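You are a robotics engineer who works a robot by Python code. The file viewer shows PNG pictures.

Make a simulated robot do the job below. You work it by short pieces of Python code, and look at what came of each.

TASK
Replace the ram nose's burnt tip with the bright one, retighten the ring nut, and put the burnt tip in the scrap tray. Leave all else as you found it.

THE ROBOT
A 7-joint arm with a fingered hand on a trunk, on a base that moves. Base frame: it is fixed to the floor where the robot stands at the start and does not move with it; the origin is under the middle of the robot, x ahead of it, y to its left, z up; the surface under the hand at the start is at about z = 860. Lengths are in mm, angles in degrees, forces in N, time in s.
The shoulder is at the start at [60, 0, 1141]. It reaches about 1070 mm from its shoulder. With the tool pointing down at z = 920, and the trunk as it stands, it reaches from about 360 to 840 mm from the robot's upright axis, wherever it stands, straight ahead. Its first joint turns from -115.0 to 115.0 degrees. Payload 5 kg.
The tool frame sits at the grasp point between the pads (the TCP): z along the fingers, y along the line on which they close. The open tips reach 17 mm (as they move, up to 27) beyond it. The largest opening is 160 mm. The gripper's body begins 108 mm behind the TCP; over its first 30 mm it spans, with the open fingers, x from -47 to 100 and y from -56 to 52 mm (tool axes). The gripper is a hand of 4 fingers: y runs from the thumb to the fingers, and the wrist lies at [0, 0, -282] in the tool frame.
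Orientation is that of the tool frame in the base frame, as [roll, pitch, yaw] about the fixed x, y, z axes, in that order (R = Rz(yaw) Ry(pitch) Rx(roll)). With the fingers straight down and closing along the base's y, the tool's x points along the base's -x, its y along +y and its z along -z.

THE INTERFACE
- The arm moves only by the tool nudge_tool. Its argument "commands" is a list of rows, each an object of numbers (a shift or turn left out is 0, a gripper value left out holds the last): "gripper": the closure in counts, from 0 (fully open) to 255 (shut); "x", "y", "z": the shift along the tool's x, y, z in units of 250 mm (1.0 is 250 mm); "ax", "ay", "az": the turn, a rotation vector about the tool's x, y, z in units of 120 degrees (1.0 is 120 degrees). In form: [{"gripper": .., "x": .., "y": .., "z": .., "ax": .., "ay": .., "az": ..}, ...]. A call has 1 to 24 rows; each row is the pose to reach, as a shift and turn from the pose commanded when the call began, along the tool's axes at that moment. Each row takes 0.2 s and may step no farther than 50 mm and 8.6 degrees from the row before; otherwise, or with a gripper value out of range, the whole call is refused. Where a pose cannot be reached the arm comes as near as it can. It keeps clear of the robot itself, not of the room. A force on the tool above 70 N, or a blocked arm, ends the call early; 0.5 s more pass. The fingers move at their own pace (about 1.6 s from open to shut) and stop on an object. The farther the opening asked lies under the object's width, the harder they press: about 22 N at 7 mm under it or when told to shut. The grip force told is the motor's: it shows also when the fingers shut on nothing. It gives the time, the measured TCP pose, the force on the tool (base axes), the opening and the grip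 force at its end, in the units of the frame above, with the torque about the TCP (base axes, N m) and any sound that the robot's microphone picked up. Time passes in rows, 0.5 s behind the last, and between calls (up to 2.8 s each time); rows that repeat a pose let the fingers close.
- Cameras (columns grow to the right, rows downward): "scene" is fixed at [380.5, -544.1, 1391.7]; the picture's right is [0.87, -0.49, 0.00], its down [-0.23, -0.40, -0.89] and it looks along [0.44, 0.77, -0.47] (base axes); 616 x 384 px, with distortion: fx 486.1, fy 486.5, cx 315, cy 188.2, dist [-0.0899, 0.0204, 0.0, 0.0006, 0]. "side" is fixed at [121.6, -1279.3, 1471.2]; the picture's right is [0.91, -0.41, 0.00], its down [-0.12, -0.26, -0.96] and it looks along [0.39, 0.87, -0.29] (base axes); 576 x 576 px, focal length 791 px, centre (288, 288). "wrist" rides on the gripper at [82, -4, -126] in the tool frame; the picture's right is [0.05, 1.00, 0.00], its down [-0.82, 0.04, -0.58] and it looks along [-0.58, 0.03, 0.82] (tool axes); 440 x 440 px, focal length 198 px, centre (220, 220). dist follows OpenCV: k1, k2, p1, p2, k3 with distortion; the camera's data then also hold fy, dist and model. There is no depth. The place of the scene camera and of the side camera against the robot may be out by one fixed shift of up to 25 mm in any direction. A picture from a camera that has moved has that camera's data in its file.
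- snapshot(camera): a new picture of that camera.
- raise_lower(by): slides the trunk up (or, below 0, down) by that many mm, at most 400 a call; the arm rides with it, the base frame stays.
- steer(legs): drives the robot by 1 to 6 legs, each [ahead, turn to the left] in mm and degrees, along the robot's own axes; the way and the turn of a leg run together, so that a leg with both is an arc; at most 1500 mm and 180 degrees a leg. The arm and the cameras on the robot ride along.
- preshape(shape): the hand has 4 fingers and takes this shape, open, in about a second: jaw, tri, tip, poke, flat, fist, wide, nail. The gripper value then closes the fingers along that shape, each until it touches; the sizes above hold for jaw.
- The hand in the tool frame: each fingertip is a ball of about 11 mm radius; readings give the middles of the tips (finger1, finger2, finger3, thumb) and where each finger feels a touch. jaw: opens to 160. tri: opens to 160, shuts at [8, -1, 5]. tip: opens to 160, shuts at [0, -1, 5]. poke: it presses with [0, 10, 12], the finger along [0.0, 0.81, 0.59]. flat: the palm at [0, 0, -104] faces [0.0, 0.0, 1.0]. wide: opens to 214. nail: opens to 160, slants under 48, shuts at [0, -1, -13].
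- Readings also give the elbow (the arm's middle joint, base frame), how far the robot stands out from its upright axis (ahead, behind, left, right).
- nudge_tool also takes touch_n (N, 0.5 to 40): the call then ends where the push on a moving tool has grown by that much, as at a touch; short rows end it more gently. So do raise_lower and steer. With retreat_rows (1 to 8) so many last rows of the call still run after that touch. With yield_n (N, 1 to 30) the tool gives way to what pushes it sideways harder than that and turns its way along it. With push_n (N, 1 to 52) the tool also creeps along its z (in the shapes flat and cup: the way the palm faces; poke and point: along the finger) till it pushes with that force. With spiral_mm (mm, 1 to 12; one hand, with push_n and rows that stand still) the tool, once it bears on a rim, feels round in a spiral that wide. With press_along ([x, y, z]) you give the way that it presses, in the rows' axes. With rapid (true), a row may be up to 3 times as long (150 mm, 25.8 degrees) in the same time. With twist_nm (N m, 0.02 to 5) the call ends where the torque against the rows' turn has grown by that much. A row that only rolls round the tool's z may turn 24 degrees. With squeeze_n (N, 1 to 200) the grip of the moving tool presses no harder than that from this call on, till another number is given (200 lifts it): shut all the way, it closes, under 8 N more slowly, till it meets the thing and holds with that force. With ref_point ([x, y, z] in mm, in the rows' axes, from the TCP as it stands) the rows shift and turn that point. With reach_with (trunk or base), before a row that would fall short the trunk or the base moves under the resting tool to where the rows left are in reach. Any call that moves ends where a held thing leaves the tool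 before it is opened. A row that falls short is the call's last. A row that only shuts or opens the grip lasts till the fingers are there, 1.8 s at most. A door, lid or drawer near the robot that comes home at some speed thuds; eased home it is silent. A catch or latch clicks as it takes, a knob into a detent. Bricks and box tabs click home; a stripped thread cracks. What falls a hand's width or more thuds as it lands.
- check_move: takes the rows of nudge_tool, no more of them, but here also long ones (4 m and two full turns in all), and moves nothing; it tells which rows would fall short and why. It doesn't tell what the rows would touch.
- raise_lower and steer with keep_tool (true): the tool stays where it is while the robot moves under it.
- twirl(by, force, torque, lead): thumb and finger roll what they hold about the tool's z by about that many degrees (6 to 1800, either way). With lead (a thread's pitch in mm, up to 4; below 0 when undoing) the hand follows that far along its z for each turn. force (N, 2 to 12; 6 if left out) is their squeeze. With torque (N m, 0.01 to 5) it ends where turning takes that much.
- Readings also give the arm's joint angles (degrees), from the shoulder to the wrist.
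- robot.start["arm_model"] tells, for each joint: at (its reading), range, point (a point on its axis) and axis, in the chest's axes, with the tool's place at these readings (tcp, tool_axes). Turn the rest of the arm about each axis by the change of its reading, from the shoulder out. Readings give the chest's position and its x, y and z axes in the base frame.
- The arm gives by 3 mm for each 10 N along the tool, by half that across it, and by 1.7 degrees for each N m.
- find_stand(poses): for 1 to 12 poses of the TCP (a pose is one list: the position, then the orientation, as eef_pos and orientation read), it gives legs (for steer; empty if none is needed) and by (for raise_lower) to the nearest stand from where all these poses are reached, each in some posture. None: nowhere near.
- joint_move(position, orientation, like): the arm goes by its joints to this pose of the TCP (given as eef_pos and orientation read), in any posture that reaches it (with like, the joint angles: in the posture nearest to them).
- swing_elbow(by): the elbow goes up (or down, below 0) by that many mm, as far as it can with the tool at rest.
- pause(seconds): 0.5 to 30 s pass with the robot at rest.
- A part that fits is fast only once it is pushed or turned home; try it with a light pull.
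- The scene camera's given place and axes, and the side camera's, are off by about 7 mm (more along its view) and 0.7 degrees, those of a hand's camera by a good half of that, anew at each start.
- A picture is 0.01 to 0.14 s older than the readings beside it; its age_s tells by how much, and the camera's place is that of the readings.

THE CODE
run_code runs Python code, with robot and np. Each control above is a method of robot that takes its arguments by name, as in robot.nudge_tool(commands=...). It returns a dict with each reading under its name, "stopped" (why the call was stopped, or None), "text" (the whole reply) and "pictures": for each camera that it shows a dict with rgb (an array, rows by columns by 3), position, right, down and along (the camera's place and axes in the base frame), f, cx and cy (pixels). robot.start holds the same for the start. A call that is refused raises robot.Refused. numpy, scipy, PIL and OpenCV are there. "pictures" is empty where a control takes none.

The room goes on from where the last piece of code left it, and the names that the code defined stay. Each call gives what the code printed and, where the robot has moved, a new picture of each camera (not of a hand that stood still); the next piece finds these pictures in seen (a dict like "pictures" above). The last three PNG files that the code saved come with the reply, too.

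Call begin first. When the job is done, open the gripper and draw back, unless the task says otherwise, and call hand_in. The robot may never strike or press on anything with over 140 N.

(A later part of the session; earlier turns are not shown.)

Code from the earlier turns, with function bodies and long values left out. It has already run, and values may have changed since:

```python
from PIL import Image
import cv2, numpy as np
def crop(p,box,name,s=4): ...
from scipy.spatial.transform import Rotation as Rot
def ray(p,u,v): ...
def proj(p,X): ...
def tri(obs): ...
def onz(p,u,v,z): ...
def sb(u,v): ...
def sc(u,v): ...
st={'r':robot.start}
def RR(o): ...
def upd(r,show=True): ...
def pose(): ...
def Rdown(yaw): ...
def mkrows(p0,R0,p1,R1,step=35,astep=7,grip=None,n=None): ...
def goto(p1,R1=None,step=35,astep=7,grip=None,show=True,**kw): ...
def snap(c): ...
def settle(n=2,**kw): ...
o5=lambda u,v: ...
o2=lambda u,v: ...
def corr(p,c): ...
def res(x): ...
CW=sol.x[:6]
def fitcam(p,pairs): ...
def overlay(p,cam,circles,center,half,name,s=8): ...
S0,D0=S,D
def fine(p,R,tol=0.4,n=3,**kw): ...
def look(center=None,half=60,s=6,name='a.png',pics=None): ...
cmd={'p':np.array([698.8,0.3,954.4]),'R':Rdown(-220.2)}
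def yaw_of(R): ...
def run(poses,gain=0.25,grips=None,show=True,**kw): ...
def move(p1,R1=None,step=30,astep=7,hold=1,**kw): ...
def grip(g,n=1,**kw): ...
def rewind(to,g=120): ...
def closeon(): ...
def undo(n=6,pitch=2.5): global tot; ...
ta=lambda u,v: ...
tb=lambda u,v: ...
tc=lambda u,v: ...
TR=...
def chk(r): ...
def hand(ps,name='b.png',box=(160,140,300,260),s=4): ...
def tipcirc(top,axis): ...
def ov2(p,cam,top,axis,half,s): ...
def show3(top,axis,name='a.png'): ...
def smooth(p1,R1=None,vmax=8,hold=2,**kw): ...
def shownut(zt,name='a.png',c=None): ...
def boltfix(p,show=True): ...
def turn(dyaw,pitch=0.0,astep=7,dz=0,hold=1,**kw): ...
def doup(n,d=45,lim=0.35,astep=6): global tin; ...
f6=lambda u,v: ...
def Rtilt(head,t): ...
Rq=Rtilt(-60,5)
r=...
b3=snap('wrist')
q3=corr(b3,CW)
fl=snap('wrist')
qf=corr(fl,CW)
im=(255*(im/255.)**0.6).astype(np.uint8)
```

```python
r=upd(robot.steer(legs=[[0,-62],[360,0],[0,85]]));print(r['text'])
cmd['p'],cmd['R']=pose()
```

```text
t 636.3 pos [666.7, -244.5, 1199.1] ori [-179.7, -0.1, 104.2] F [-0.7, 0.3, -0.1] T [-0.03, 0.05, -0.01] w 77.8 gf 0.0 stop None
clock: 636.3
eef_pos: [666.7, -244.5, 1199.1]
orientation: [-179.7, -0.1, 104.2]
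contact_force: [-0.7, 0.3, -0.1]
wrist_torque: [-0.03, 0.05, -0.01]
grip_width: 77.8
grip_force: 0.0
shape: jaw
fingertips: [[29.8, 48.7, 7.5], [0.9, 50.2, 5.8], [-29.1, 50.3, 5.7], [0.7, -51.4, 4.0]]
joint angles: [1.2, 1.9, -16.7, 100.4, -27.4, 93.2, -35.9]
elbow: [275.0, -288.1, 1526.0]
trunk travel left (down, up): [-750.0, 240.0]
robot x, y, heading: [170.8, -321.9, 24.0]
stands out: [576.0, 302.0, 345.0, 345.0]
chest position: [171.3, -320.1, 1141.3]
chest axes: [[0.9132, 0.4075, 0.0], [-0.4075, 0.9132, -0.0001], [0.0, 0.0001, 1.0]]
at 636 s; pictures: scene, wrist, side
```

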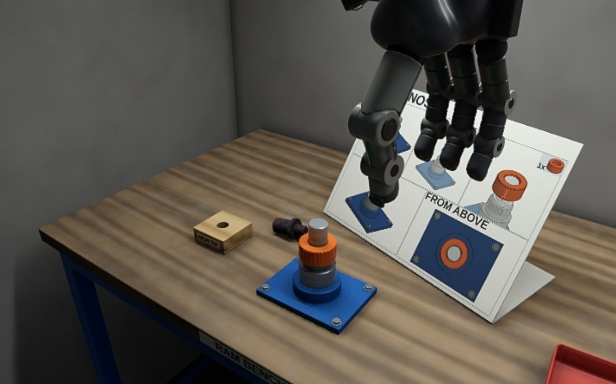

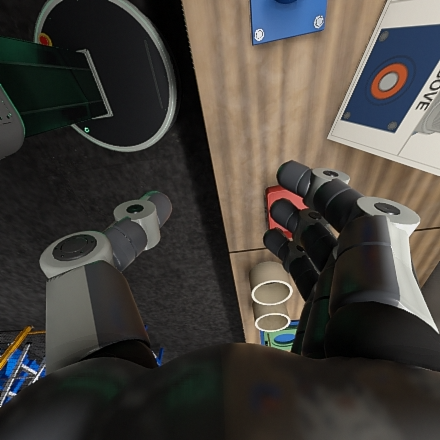

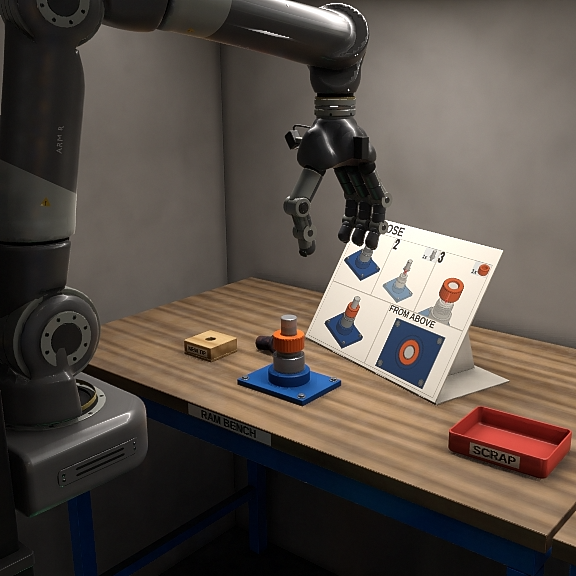

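```python
GB=np.array([737.9,178.8])
chk(move([720,120,1150],Rdown(-61),hold=1))
chk(move([*GB,1040],Rdown(-61),hold=1))
grip(150,2)
chk(move([*GB,950],Rdown(-61),step=20,hold=2))
b4=snap('wrist');q4=corr(b4,CW)
im=np.array(Image.fromarray(b4['rgb']).crop((140,80,300,240)).resize((960,960),Image.LANCZOS))
for X in ([723.3,205.4,875],[755.6,146.8,883.5],[*GB,879]):
    uv=proj(q4,X);cv2.circle(im,(int((uv[0]-140+.5)*6),int((uv[1]-80+.5)*6)),4,(0,255,0),-1)
Image.fromarray(im).save('a.png')
```

```text
t 639.6 pos [719.7, 120.7, 1150.1] ori [180.0, -0.1, 118.8] F [-0.8, -0.9, 0.0] T [-0.01, 0.04, 0.01] w 77.8 gf 0.0 stop None
t 641.1 pos [737.9, 178.9, 1039.5] ori [180.0, -0.1, 118.8] F [0.9, -0.9, 0.5] T [0.0, 0.0, 0.01] w 77.8 gf 0.0 stop None
t 642.3 pos [737.8, 179.1, 1039.4] ori [180.0, -0.1, 118.8] F [0.7, -0.4, 0.7] T [0.0, 0.0, -0.05] w 65.1 gf 0.1 stop None
t 644.0 pos [737.3, 178.9, 948.3] ori [180.0, 0.4, 119.2] F [-0.6, -0.3, 0.5] T [-0.02, 0.0, 0.01] w 65.5 gf 0.0 stop None
at 644 s; pictures: scene, wrist, side, a.png
```

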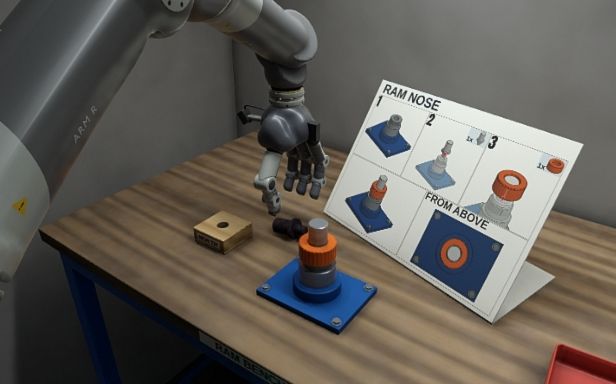

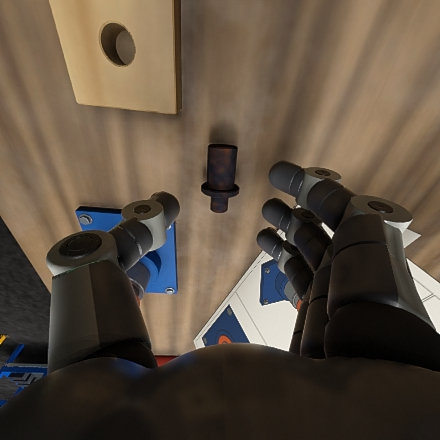

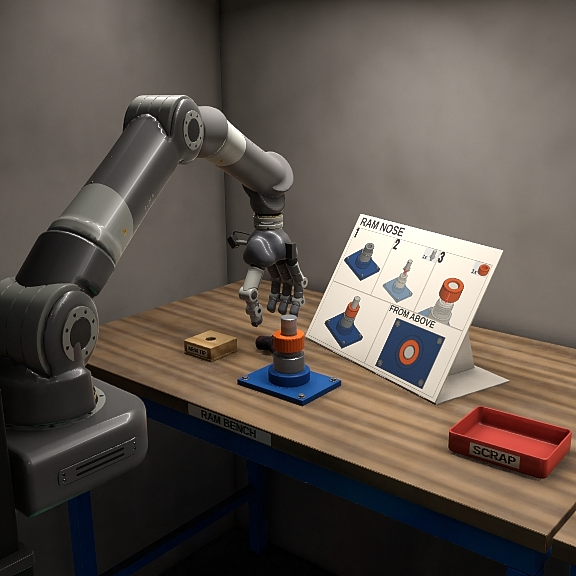

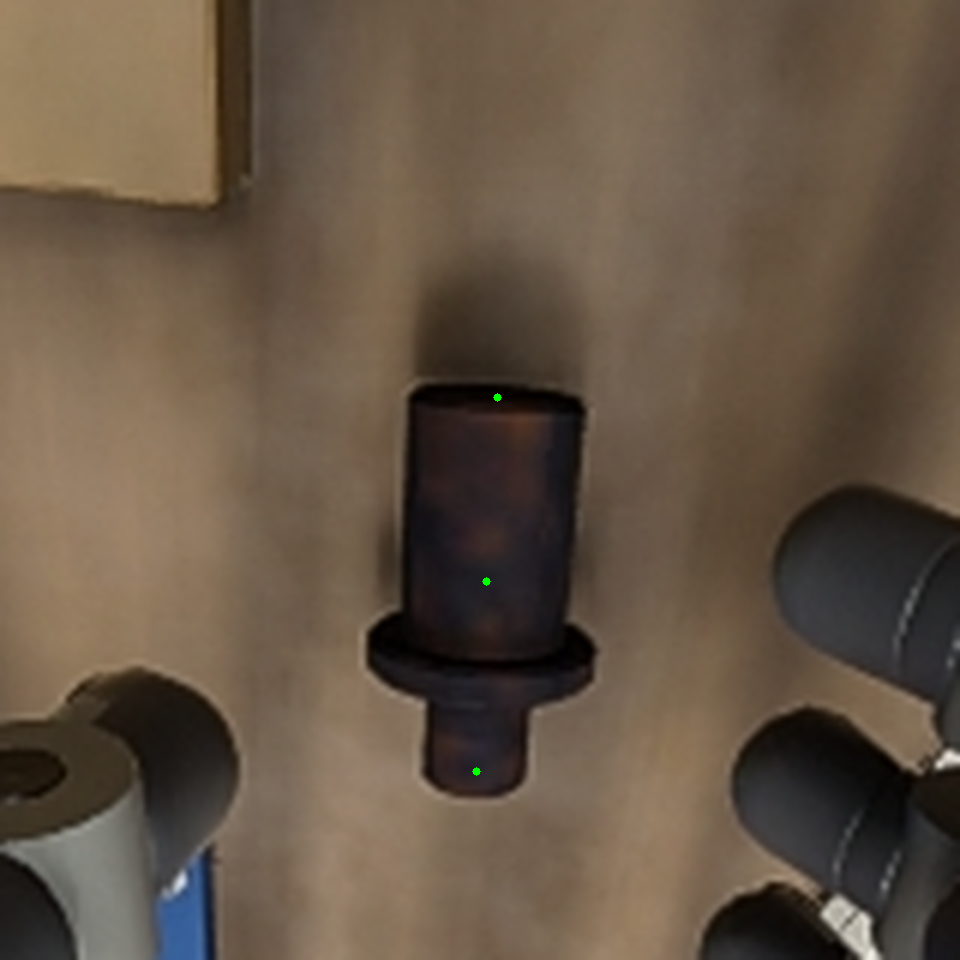

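```python
ad=np.array([np.cos(np.radians(-61)),np.sin(np.radians(-61)),0])
Rb=Rot.from_rotvec(np.radians(5)*np.cross(ad,[0,0,1]))*Rdown(-61)
GB2=GB-1.3*ad[:2]
chk(move([*GB2,905],Rb,step=15,hold=2))
r=move([*GB2,882],Rb,step=2.5,hold=2,touch_n=3)
look(center=[*GB,880],s=5,name='b.png')
grip(180,2)
closeon()
r=chk(move([*GB2,890],Rb,step=2,hold=3));print(r.get('mean force'),r['touch'],r['fingertips'])
h0=snap('wrist')
r=upd(robot.pause(seconds=5));print(r['touch'])
look(center=[*GB,885],s=5)
```

```text
t 645.0 pos [738.6, 178.1, 904.9] ori [179.9, 5.1, 119.1] F [0.2, -0.6, -0.9] T [0.0, -0.01, -0.01] w 65.5 gf 0.1 stop None
t 647.6 pos [737.8, 180.0, 881.0] ori [179.9, 4.9, 119.0] F [-0.4, -0.3, -0.6] T [0.02, 0.01, 0.0] w 65.5 gf 0.0 stop None
t 649.0 pos [737.9, 180.0, 881.1] ori [-180.0, 5.0, 119.1] F [0.0, 0.6, 0.0] T [-0.01, 0.01, -0.01] w 46.3 gf 0.0 stop None
t 650.9 pos [737.7, 179.8, 880.5] ori [-180.0, 5.1, 119.1] F [-1.3, -1.2, -0.9] T [-0.02, -0.02, 0.02] w 26.0 gf 22.1 stop None
t 651.7 pos [737.8, 179.9, 880.5] ori [-180.0, 5.0, 119.1] F [-1.2, -0.8, -0.1] T [0.01, 0.0, -0.01] w 25.6 gf 22.1 stop None
[-0.25, -0.69, 0.28] [[29.6, 22.7, 5.4], [-0.4, 22.7, 5.4], [-30.5, 17.3, 5.7], [-0.1, -24.1, 2.1]] [[27.9, 15.2, 5.0], [-0.6, 14.3, 5.2], [-29.3, 10.1, 3.8], [0.3, -14.0, 3.2]]
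t 653.4 pos [739.1, 180.9, 890.9] ori [-180.0, 5.0, 119.1] F [-0.2, -0.6, -4.1] T [-0.02, 0.0, 0.03] w 25.2 gf 21.7 stop None
[-0.17, 0.17, -3.52] [[28.1, 16.4, 6.2], [-0.5, 14.9, 4.7], [-30.0, 9.6, 3.8], [-1.1, -14.7, 4.1]] [[30.2, 24.2, 6.6], [-0.4, 22.7, 5.4], [-30.5, 17.3, 5.7], [-0.1, -24.1, 2.1]]
t 658.4 pos [739.0, 180.9, 890.7] ori [-180.0, 5.0, 119.1] F [0.4, 0.1, -3.7] T [0.05, -0.01, -0.02] w 24.1 gf 21.6 stop None
[[28.3, 15.2, 5.0], [0.0, 14.7, 5.7], [-30.1, 8.9, 4.8], [-0.5, -14.7, 3.9]]
at 658 s; pictures: scene, wrist, side, b.png, a.png
```

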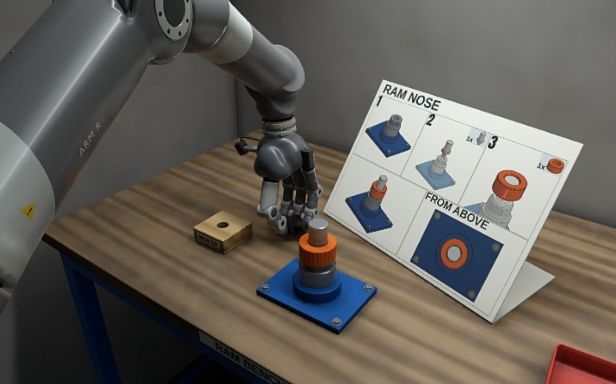

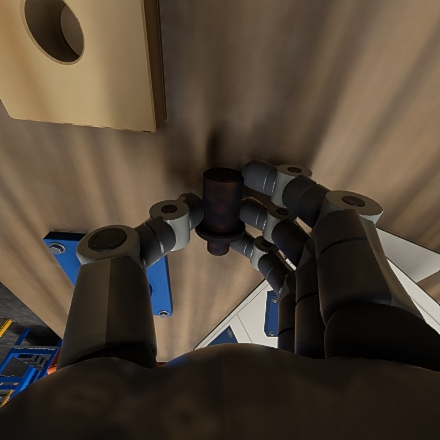

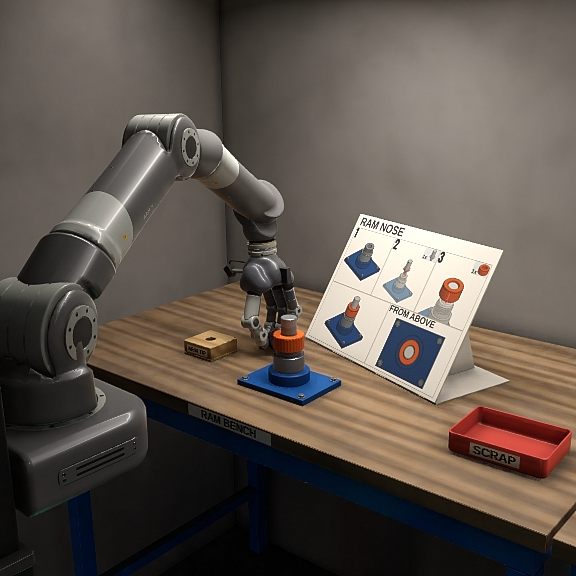

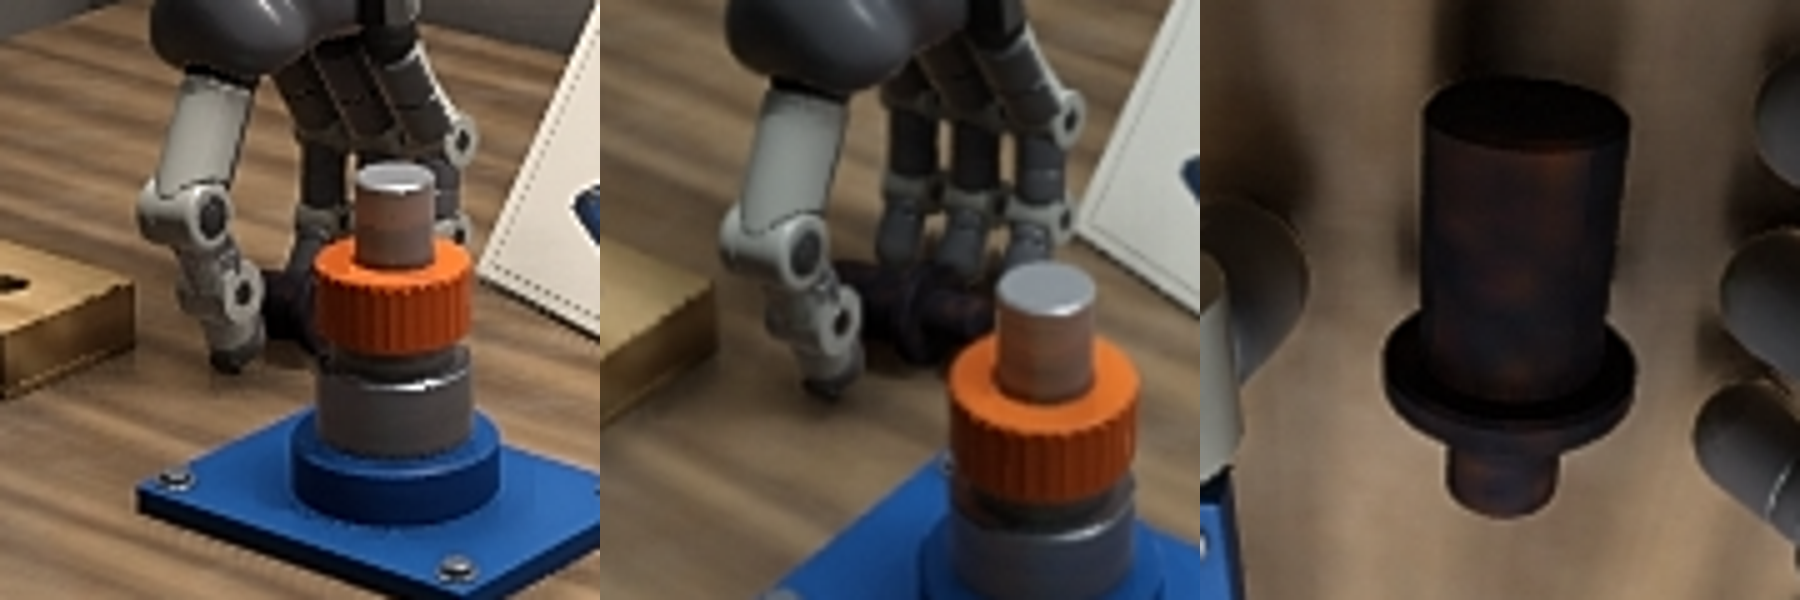

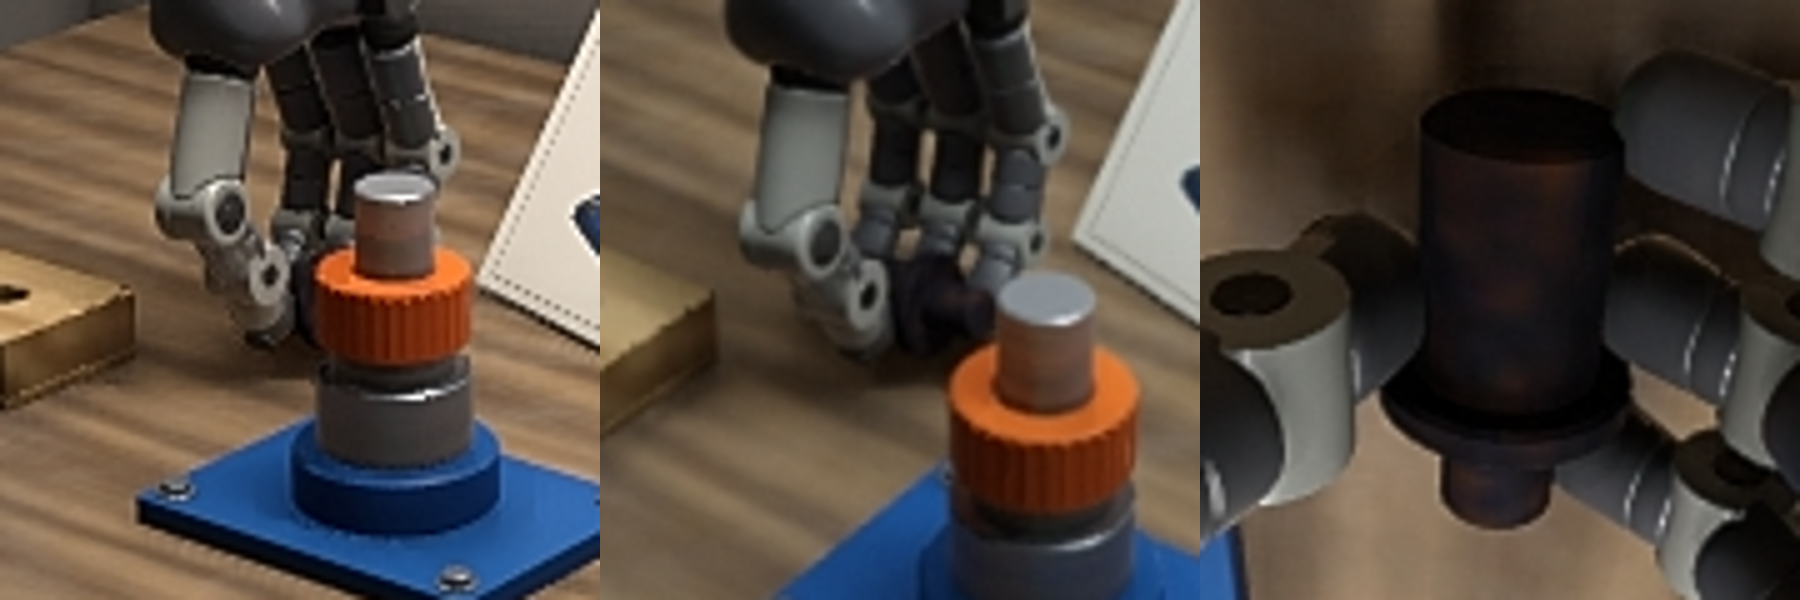

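```python
Rc=Rot.from_euler('z',89,degrees=True)*Rb
chk(smooth([742,170,922],Rb,vmax=5))
r=chk(smooth([745,165,922],Rc,vmax=5));print(r['touch'])
for wp in ([788,92,922],[805,5,922],[812,-90,922],[820,-200,925]):
    r=chk(smooth(wp,Rc,vmax=8,touch_n=6));print(r['touch'],r['elbow'])
hand([h0,snap('wrist')])
```

```text
t 661.3 pos [742.4, 169.8, 922.6] ori [179.9, 5.0, 119.0] F [-0.2, -0.2, -3.2] T [0.0, 0.01, -0.01] w 24.1 gf 21.9 stop None
t 665.1 pos [743.7, 166.5, 921.8] ori [-179.7, 5.0, 163.2] F [0.3, 0.3, -4.1] T [0.0, 0.0, -0.01] w 24.1 gf 22.3 stop None
t 669.0 pos [745.0, 164.7, 922.3] ori [-179.8, 5.2, -152.1] F [-0.1, -0.2, -4.1] T [0.02, 0.02, -0.01] w 24.0 gf 22.2 stop None
[[28.3, 15.0, 5.1], [0.3, 14.3, 6.3], [-29.8, 9.4, 4.5], [0.4, -15.6, 4.0]]
t 673.5 pos [788.3, 93.5, 923.9] ori [-179.9, 5.1, -151.8] F [-0.3, 0.0, -3.3] T [-0.04, -0.04, -0.01] w 24.0 gf 22.1 stop None
[[27.8, 15.2, 4.4], [0.5, 14.4, 5.8], [-30.3, 8.6, 5.1], [-0.6, -14.8, 3.9]] [500.2, -155.7, 1375.1]
t 678.3 pos [804.9, 5.0, 921.8] ori [-179.9, 5.1, -151.8] F [0.1, 0.3, -3.6] T [0.0, -0.01, 0.01] w 24.0 gf 22.0 stop None
[[28.2, 14.9, 5.0], [0.0, 14.8, 5.6], [-30.2, 8.8, 4.5], [-0.4, -14.8, 4.1]] [503.4, -202.9, 1398.8]
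t 683.3 pos [811.0, -91.3, 922.1] ori [-179.9, 5.1, -151.8] F [0.5, -1.0, -2.8] T [-0.01, 0.01, 0.02] w 24.0 gf 21.6 stop None
[[27.6, 15.3, 4.8], [-0.3, 14.9, 5.9], [-30.3, 9.1, 3.9], [0.3, -15.2, 3.3]] [494.3, -255.6, 1420.7]
t 689.0 pos [819.0, -200.1, 924.7] ori [179.8, 5.0, -152.1] F [0.3, 0.7, -4.1] T [0.01, 0.0, 0.0] w 24.0 gf 22.2 stop None
[[28.7, 14.1, 5.8], [-0.2, 15.4, 5.5], [-30.4, 9.0, 5.2], [-0.2, -15.1, 4.4]] [487.6, -306.1, 1428.5]
at 689 s; pictures: scene, wrist, side, b.png
```

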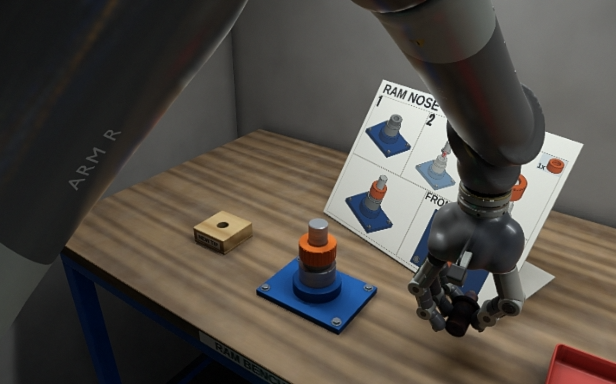

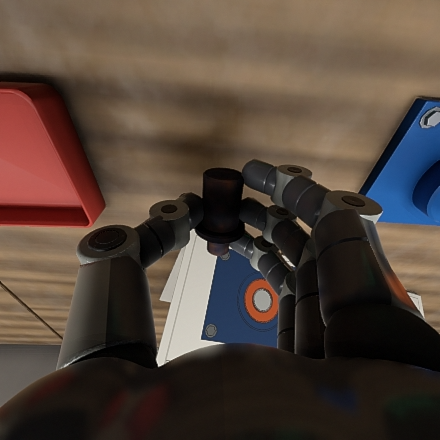

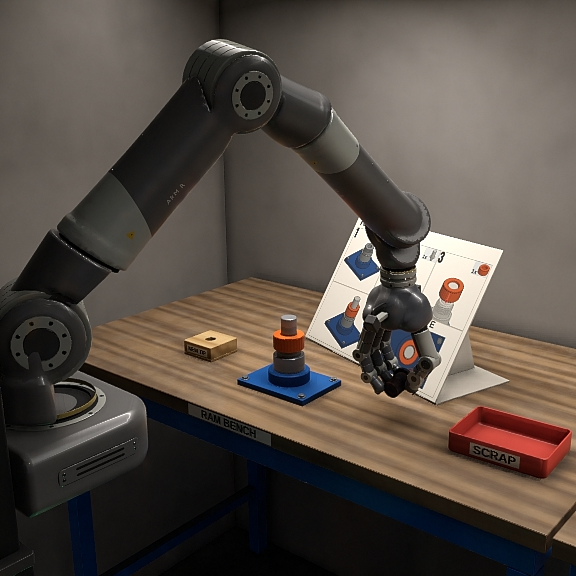

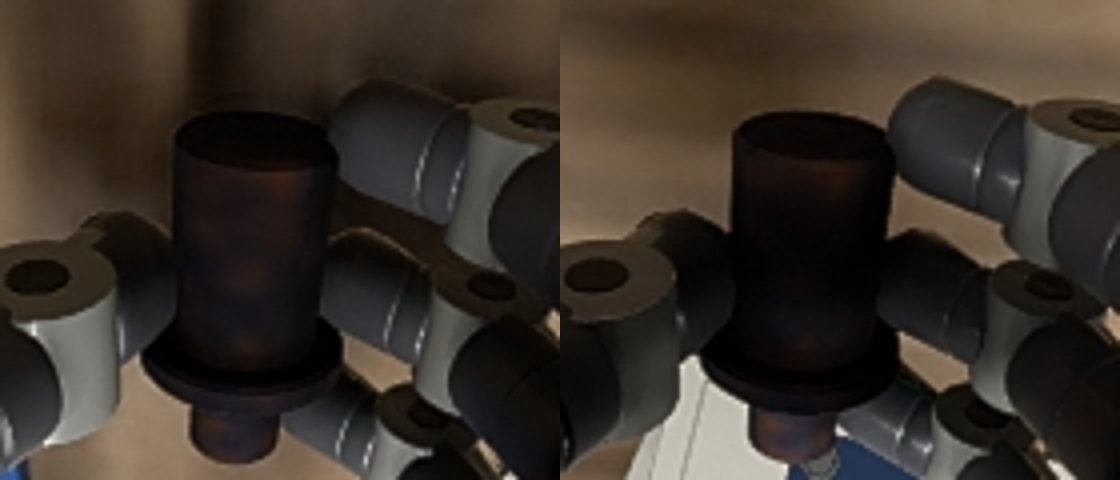

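```python
chk(smooth([835,-250,940],Rc,vmax=8))
r=chk(smooth([906,-385,940],Rc,vmax=9));print(r['touch'])
pw=snap('wrist');q=corr(pw,CW)
im=np.array(Image.fromarray(pw['rgb']).resize((880,880),Image.LANCZOS))
for X in [t[0] for t in TR]+[np.array([906,-385,863.])]:
    uv=proj(q,X);cv2.circle(im,(int(uv[0]*2+1),int(uv[1]*2+1)),4,(0,255,0),-1)
Image.fromarray(im).save('a.png')
```

```text
t 691.7 pos [836.8, -250.9, 939.3] ori [179.7, 4.9, -152.1] F [0.0, 0.8, -3.5] T [0.04, 0.01, 0.02] w 24.0 gf 21.9 stop None
t 694.6 pos [869.6, -317.1, 939.6] ori [179.7, 5.0, -152.1] F [-0.3, -0.5, -3.2] T [0.0, -0.03, -0.02] w 24.0 gf 21.7 stop None
t 697.5 pos [906.4, -386.9, 940.2] ori [179.7, 4.9, -152.1] F [0.6, -0.1, -2.9] T [-0.02, 0.03, -0.01] w 24.6 gf 22.7 stop None
[[29.1, 14.7, 5.2], [-0.2, 14.6, 6.2], [-29.5, 9.4, 4.5], [-0.1, -15.4, 4.0]]
at 698 s; pictures: scene, wrist, side, a.png
```

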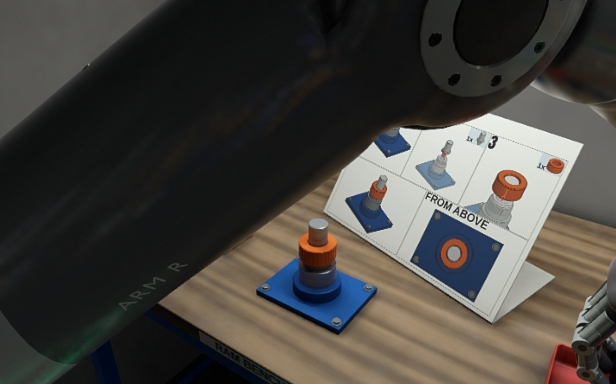

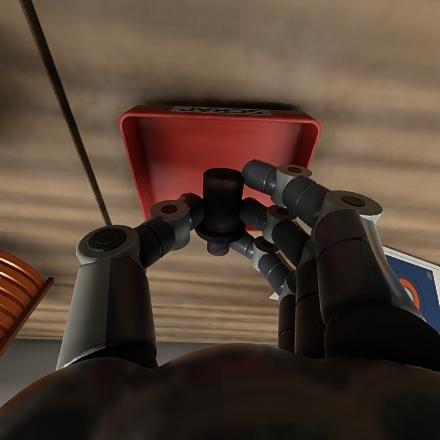

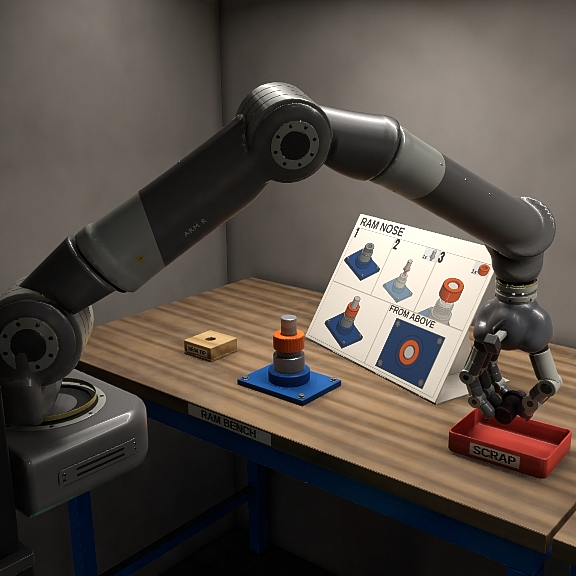

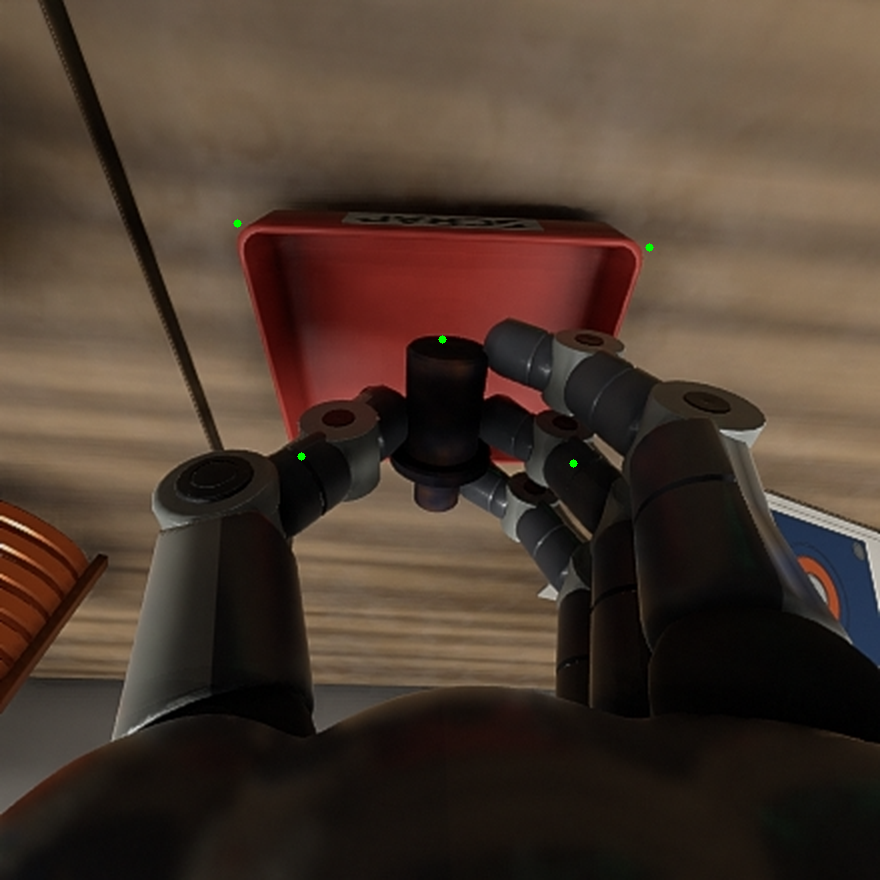

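```python
TP=np.array([908.,-384.])
r=move([*TP,892],Rc,step=4,hold=3,touch_n=3);print(r.get('mean force'))
if not r['stopped']:
    for z in np.arange(890,880,-1.0):
        r=move([*TP,z],Rc,gain=0,hold=3);print(z,r.get('mean force'))
        if r['mean force'][2]>-0.8: break
look(center=[*TP,890],s=5)
```

```text
t 700.9 pos [908.6, -383.3, 892.0] ori [179.7, 4.9, -152.1] F [-0.1, -0.7, -3.5] T [0.01, -0.01, -0.01] w 24.6 gf 21.9 stop None
[0.12, 0.02, -3.42]
t 701.8 pos [908.2, -384.4, 889.0] ori [-179.8, 5.2, -151.9] F [0.2, -1.0, -4.1] T [-0.02, -0.01, 0.0] w 24.6 gf 21.4 stop None
890.0 [0.0, -0.23, -3.65]
t 702.9 pos [907.8, -383.6, 888.5] ori [-179.8, 5.2, -151.9] F [0.7, 0.1, -3.3] T [0.01, 0.02, 0.0] w 24.5 gf 22.1 stop None
889.0 [0.09, 0.15, -3.43]
t 703.8 pos [908.1, -383.7, 888.1] ori [-179.8, 5.2, -151.9] F [-0.6, 0.5, -4.4] T [-0.02, 0.06, 0.01] w 24.1 gf 21.8 stop None
888.0 [0.22, 0.02, -3.69]
t 704.7 pos [909.7, -383.8, 887.1] ori [-179.8, 5.2, -151.9] F [-0.2, 1.3, -3.1] T [-0.05, -0.01, 0.0] w 24.1 gf 21.6 stop None
887.0 [-0.24, 0.12, -3.65]
t 705.6 pos [908.4, -383.5, 886.4] ori [-179.8, 5.2, -151.9] F [0.0, -0.1, -1.0] T [-0.04, 0.03, -0.01] w 24.0 gf 22.2 stop None
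886.0 [0.04, -0.58, -1.81]
t 706.5 pos [908.4, -383.6, 886.3] ori [-179.8, 5.2, -151.9] F [-0.9, -0.7, 0.7] T [0.02, 0.05, -0.03] w 24.0 gf 21.8 stop None
885.0 [-0.36, -0.35, -0.17]
at 707 s; pictures: scene, wrist, side, a.png
```

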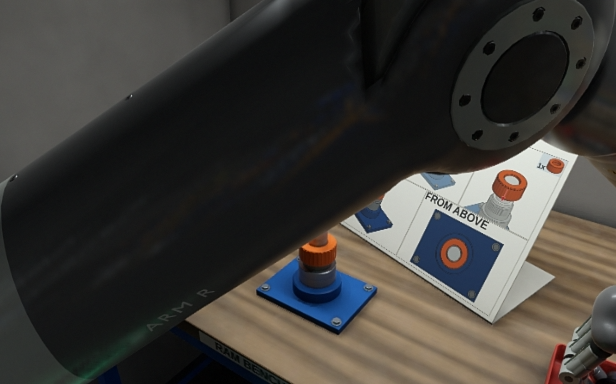

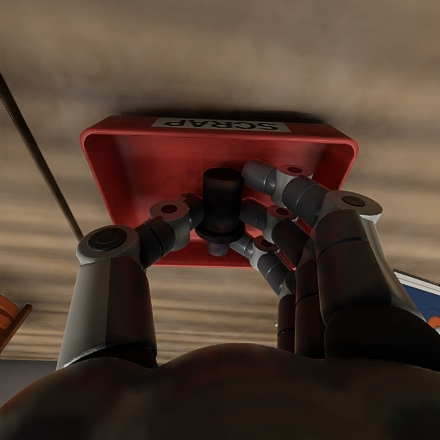

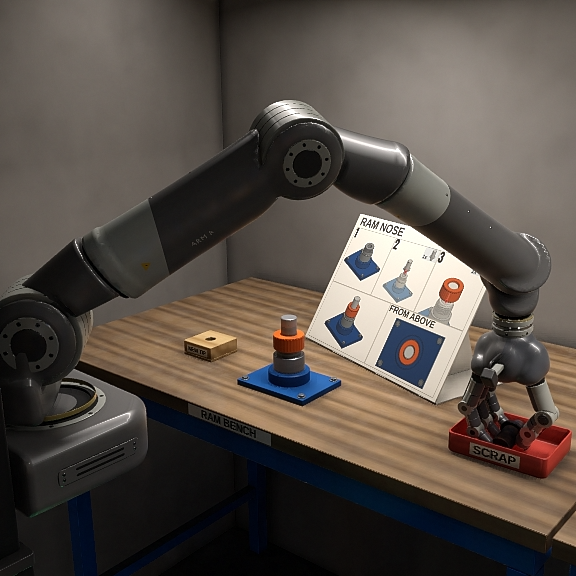

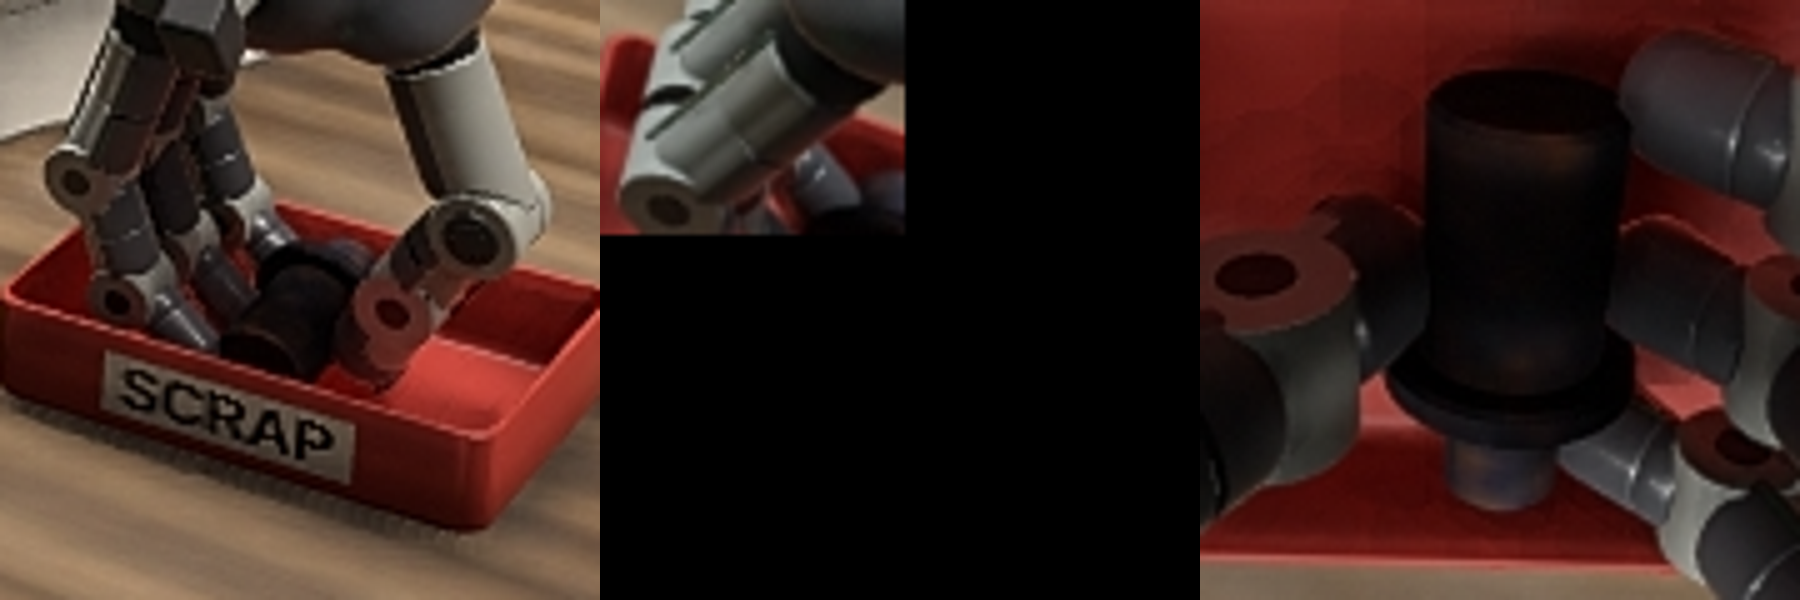

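```python
grip(190,2);grip(175,2)
upd(robot.pause(seconds=1))
chk(move([*TP,930],Rc,step=6,touch_n=5))
chk(move([*TP,1010],Rdown(28),step=20,hold=2))
grip(0,2)
wt=snap('wrist')
chk(move([800,-380,1120],Rdown(28)))
chk(move([680,-330,1200],Rdown(28),hold=2))
upd(robot.pause(seconds=3))
s3,d3=snap('scene'),snap('side')
crop(wt,(110,70,330,260),'b.png',4)
def big(p,box,s): return np.array(Image.fromarray(p['rgb']).crop(box).resize(((box[2]-box[0])*s,(box[3]-box[1])*s),Image.LANCZOS))
Image.fromarray(np.vstack([big(D0,(170,270,576,490),3),big(d3,(170,270,576,490),3)])).save('a.png')
```

```text
t 707.9 pos [908.4, -384.2, 885.9] ori [-179.8, 5.2, -151.9] F [0.0, 1.0, 0.2] T [0.04, 0.0, 0.01] w 41.2 gf 0.0 stop None
t 708.7 pos [908.4, -384.3, 886.3] ori [-179.9, 5.2, -151.9] F [0.5, -1.2, 0.7] T [0.0, 0.06, 0.02] w 50.5 gf 0.1 stop None
t 709.7 pos [908.4, -384.3, 886.3] ori [-179.9, 5.2, -151.9] F [-0.1, 0.6, 1.3] T [-0.01, 0.03, 0.0] w 50.6 gf 0.0 stop None
t 711.9 pos [908.3, -383.6, 930.3] ori [-179.8, 5.3, -151.9] F [-0.4, 0.2, 0.1] T [0.0, -0.02, 0.01] w 50.2 gf 0.0 stop None
t 713.2 pos [910.4, -381.2, 1009.5] ori [-179.9, 0.1, -152.0] F [-0.7, -0.1, 0.3] T [0.0, 0.05, -0.02] w 50.2 gf 0.1 stop None
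t 714.5 pos [910.2, -381.3, 1009.6] ori [-179.9, 0.1, -152.0] F [0.9, -0.9, 0.2] T [0.02, 0.01, -0.01] w 159.0 gf 0.0 stop None
t 716.4 pos [799.9, -378.3, 1123.2] ori [-179.7, -0.2, -152.0] F [0.2, -0.3, 0.3] T [0.03, -0.01, 0.0] w 159.0 gf 0.0 stop None
t 718.1 pos [680.3, -328.7, 1198.4] ori [-179.8, -0.2, -152.0] F [-0.8, -0.3, 0.6] T [-0.03, 0.02, 0.02] w 159.0 gf 0.0 stop None
t 721.1 pos [680.0, -328.6, 1198.7] ori [-179.8, -0.2, -152.0] F [0.4, 0.1, 0.5] T [-0.02, 0.01, -0.01] w 159.0 gf 0.1 stop None
at 721 s; pictures: scene, wrist, side, b.png, a.png
```

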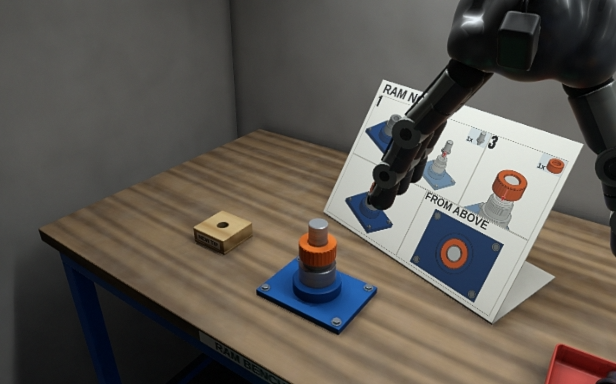

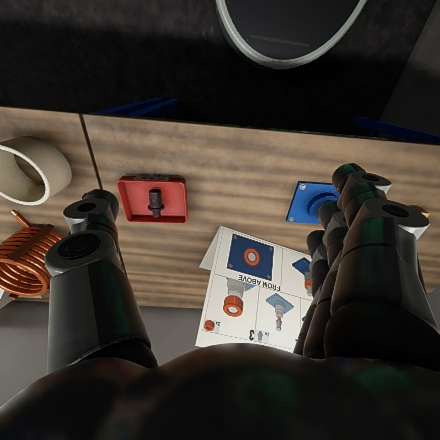

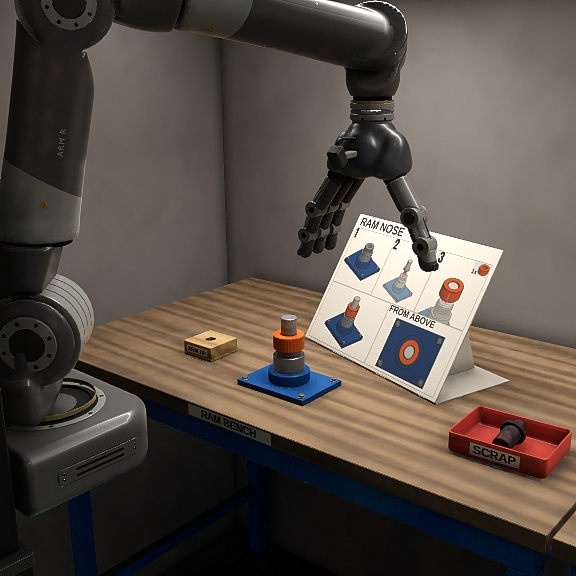

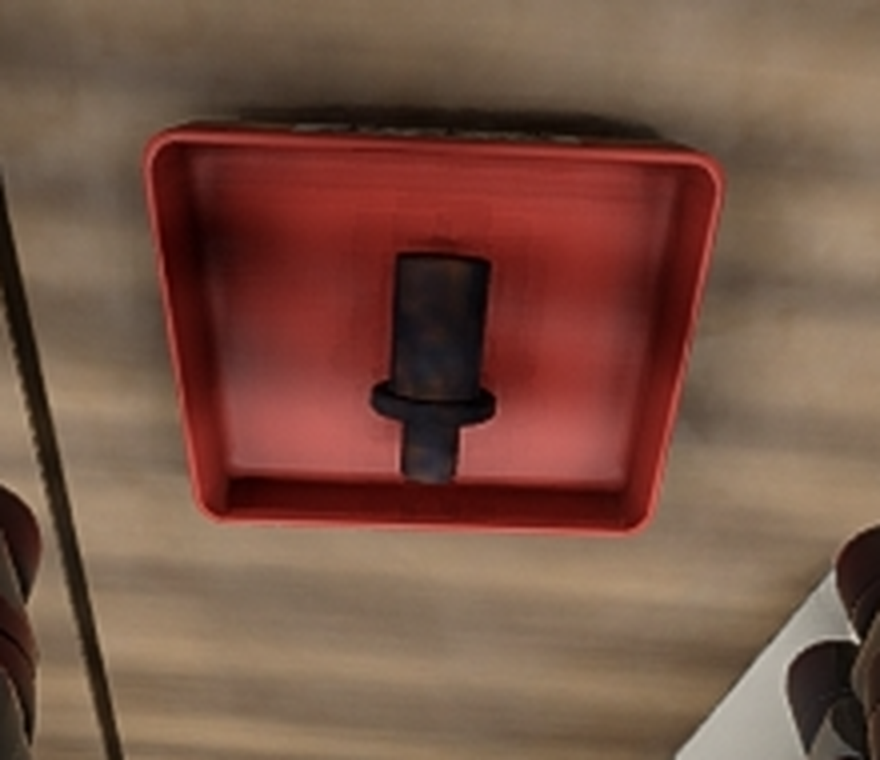

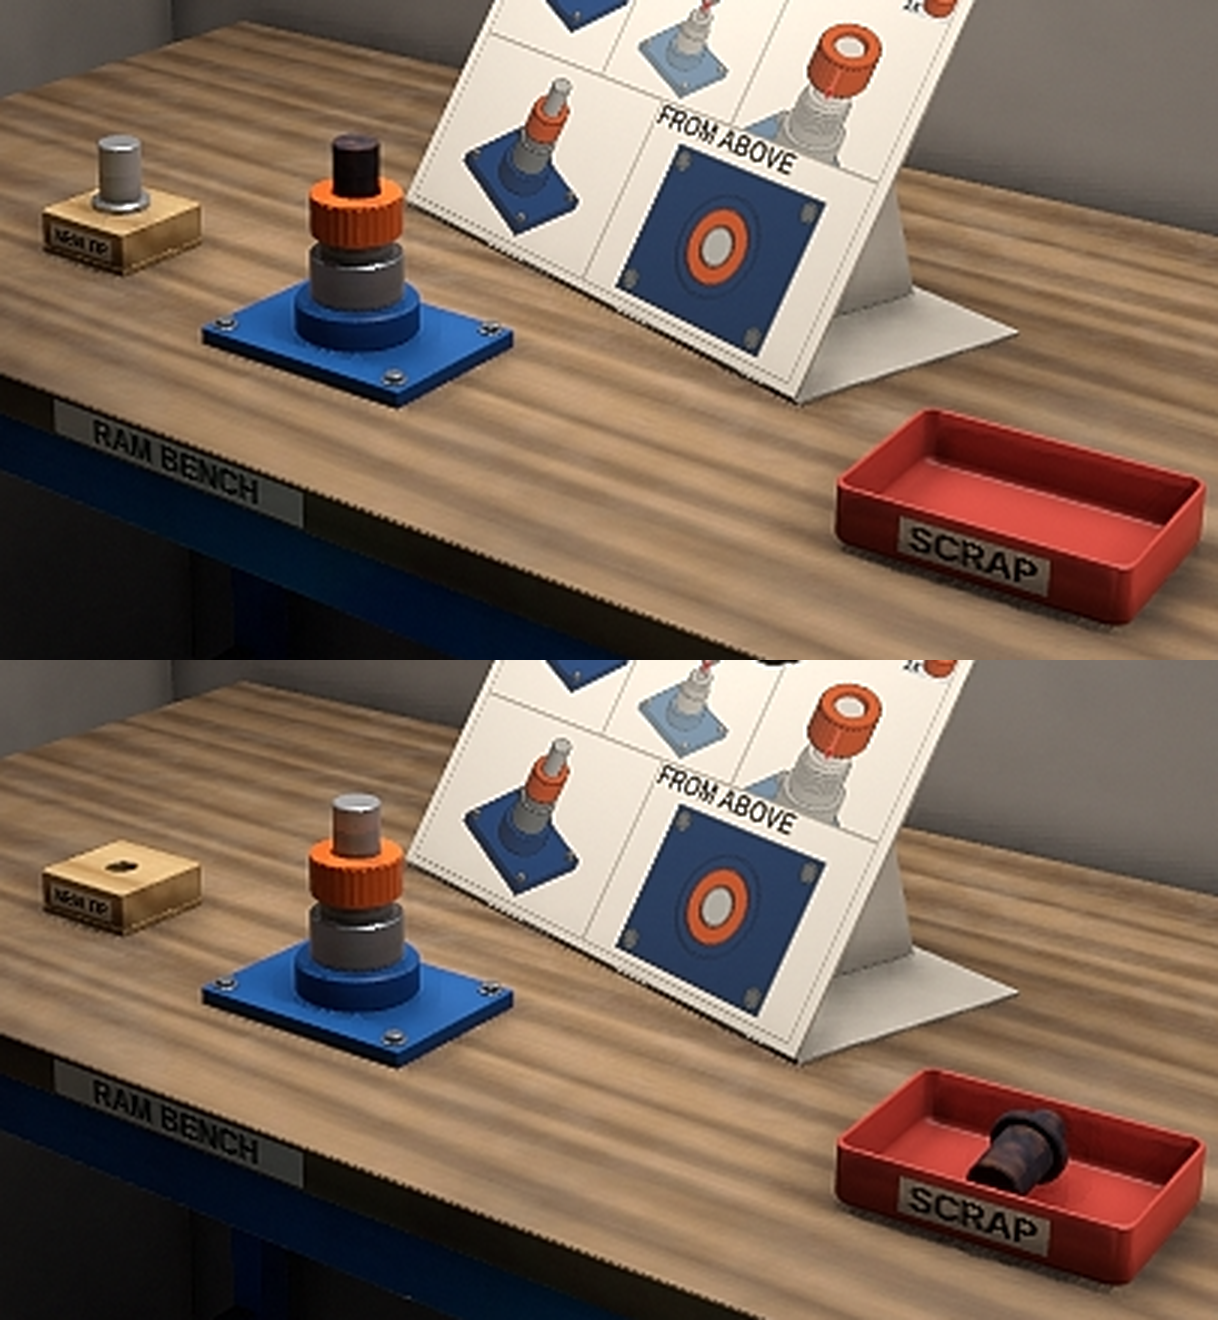

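Request:
hand_in()

```text
Handed in.
```

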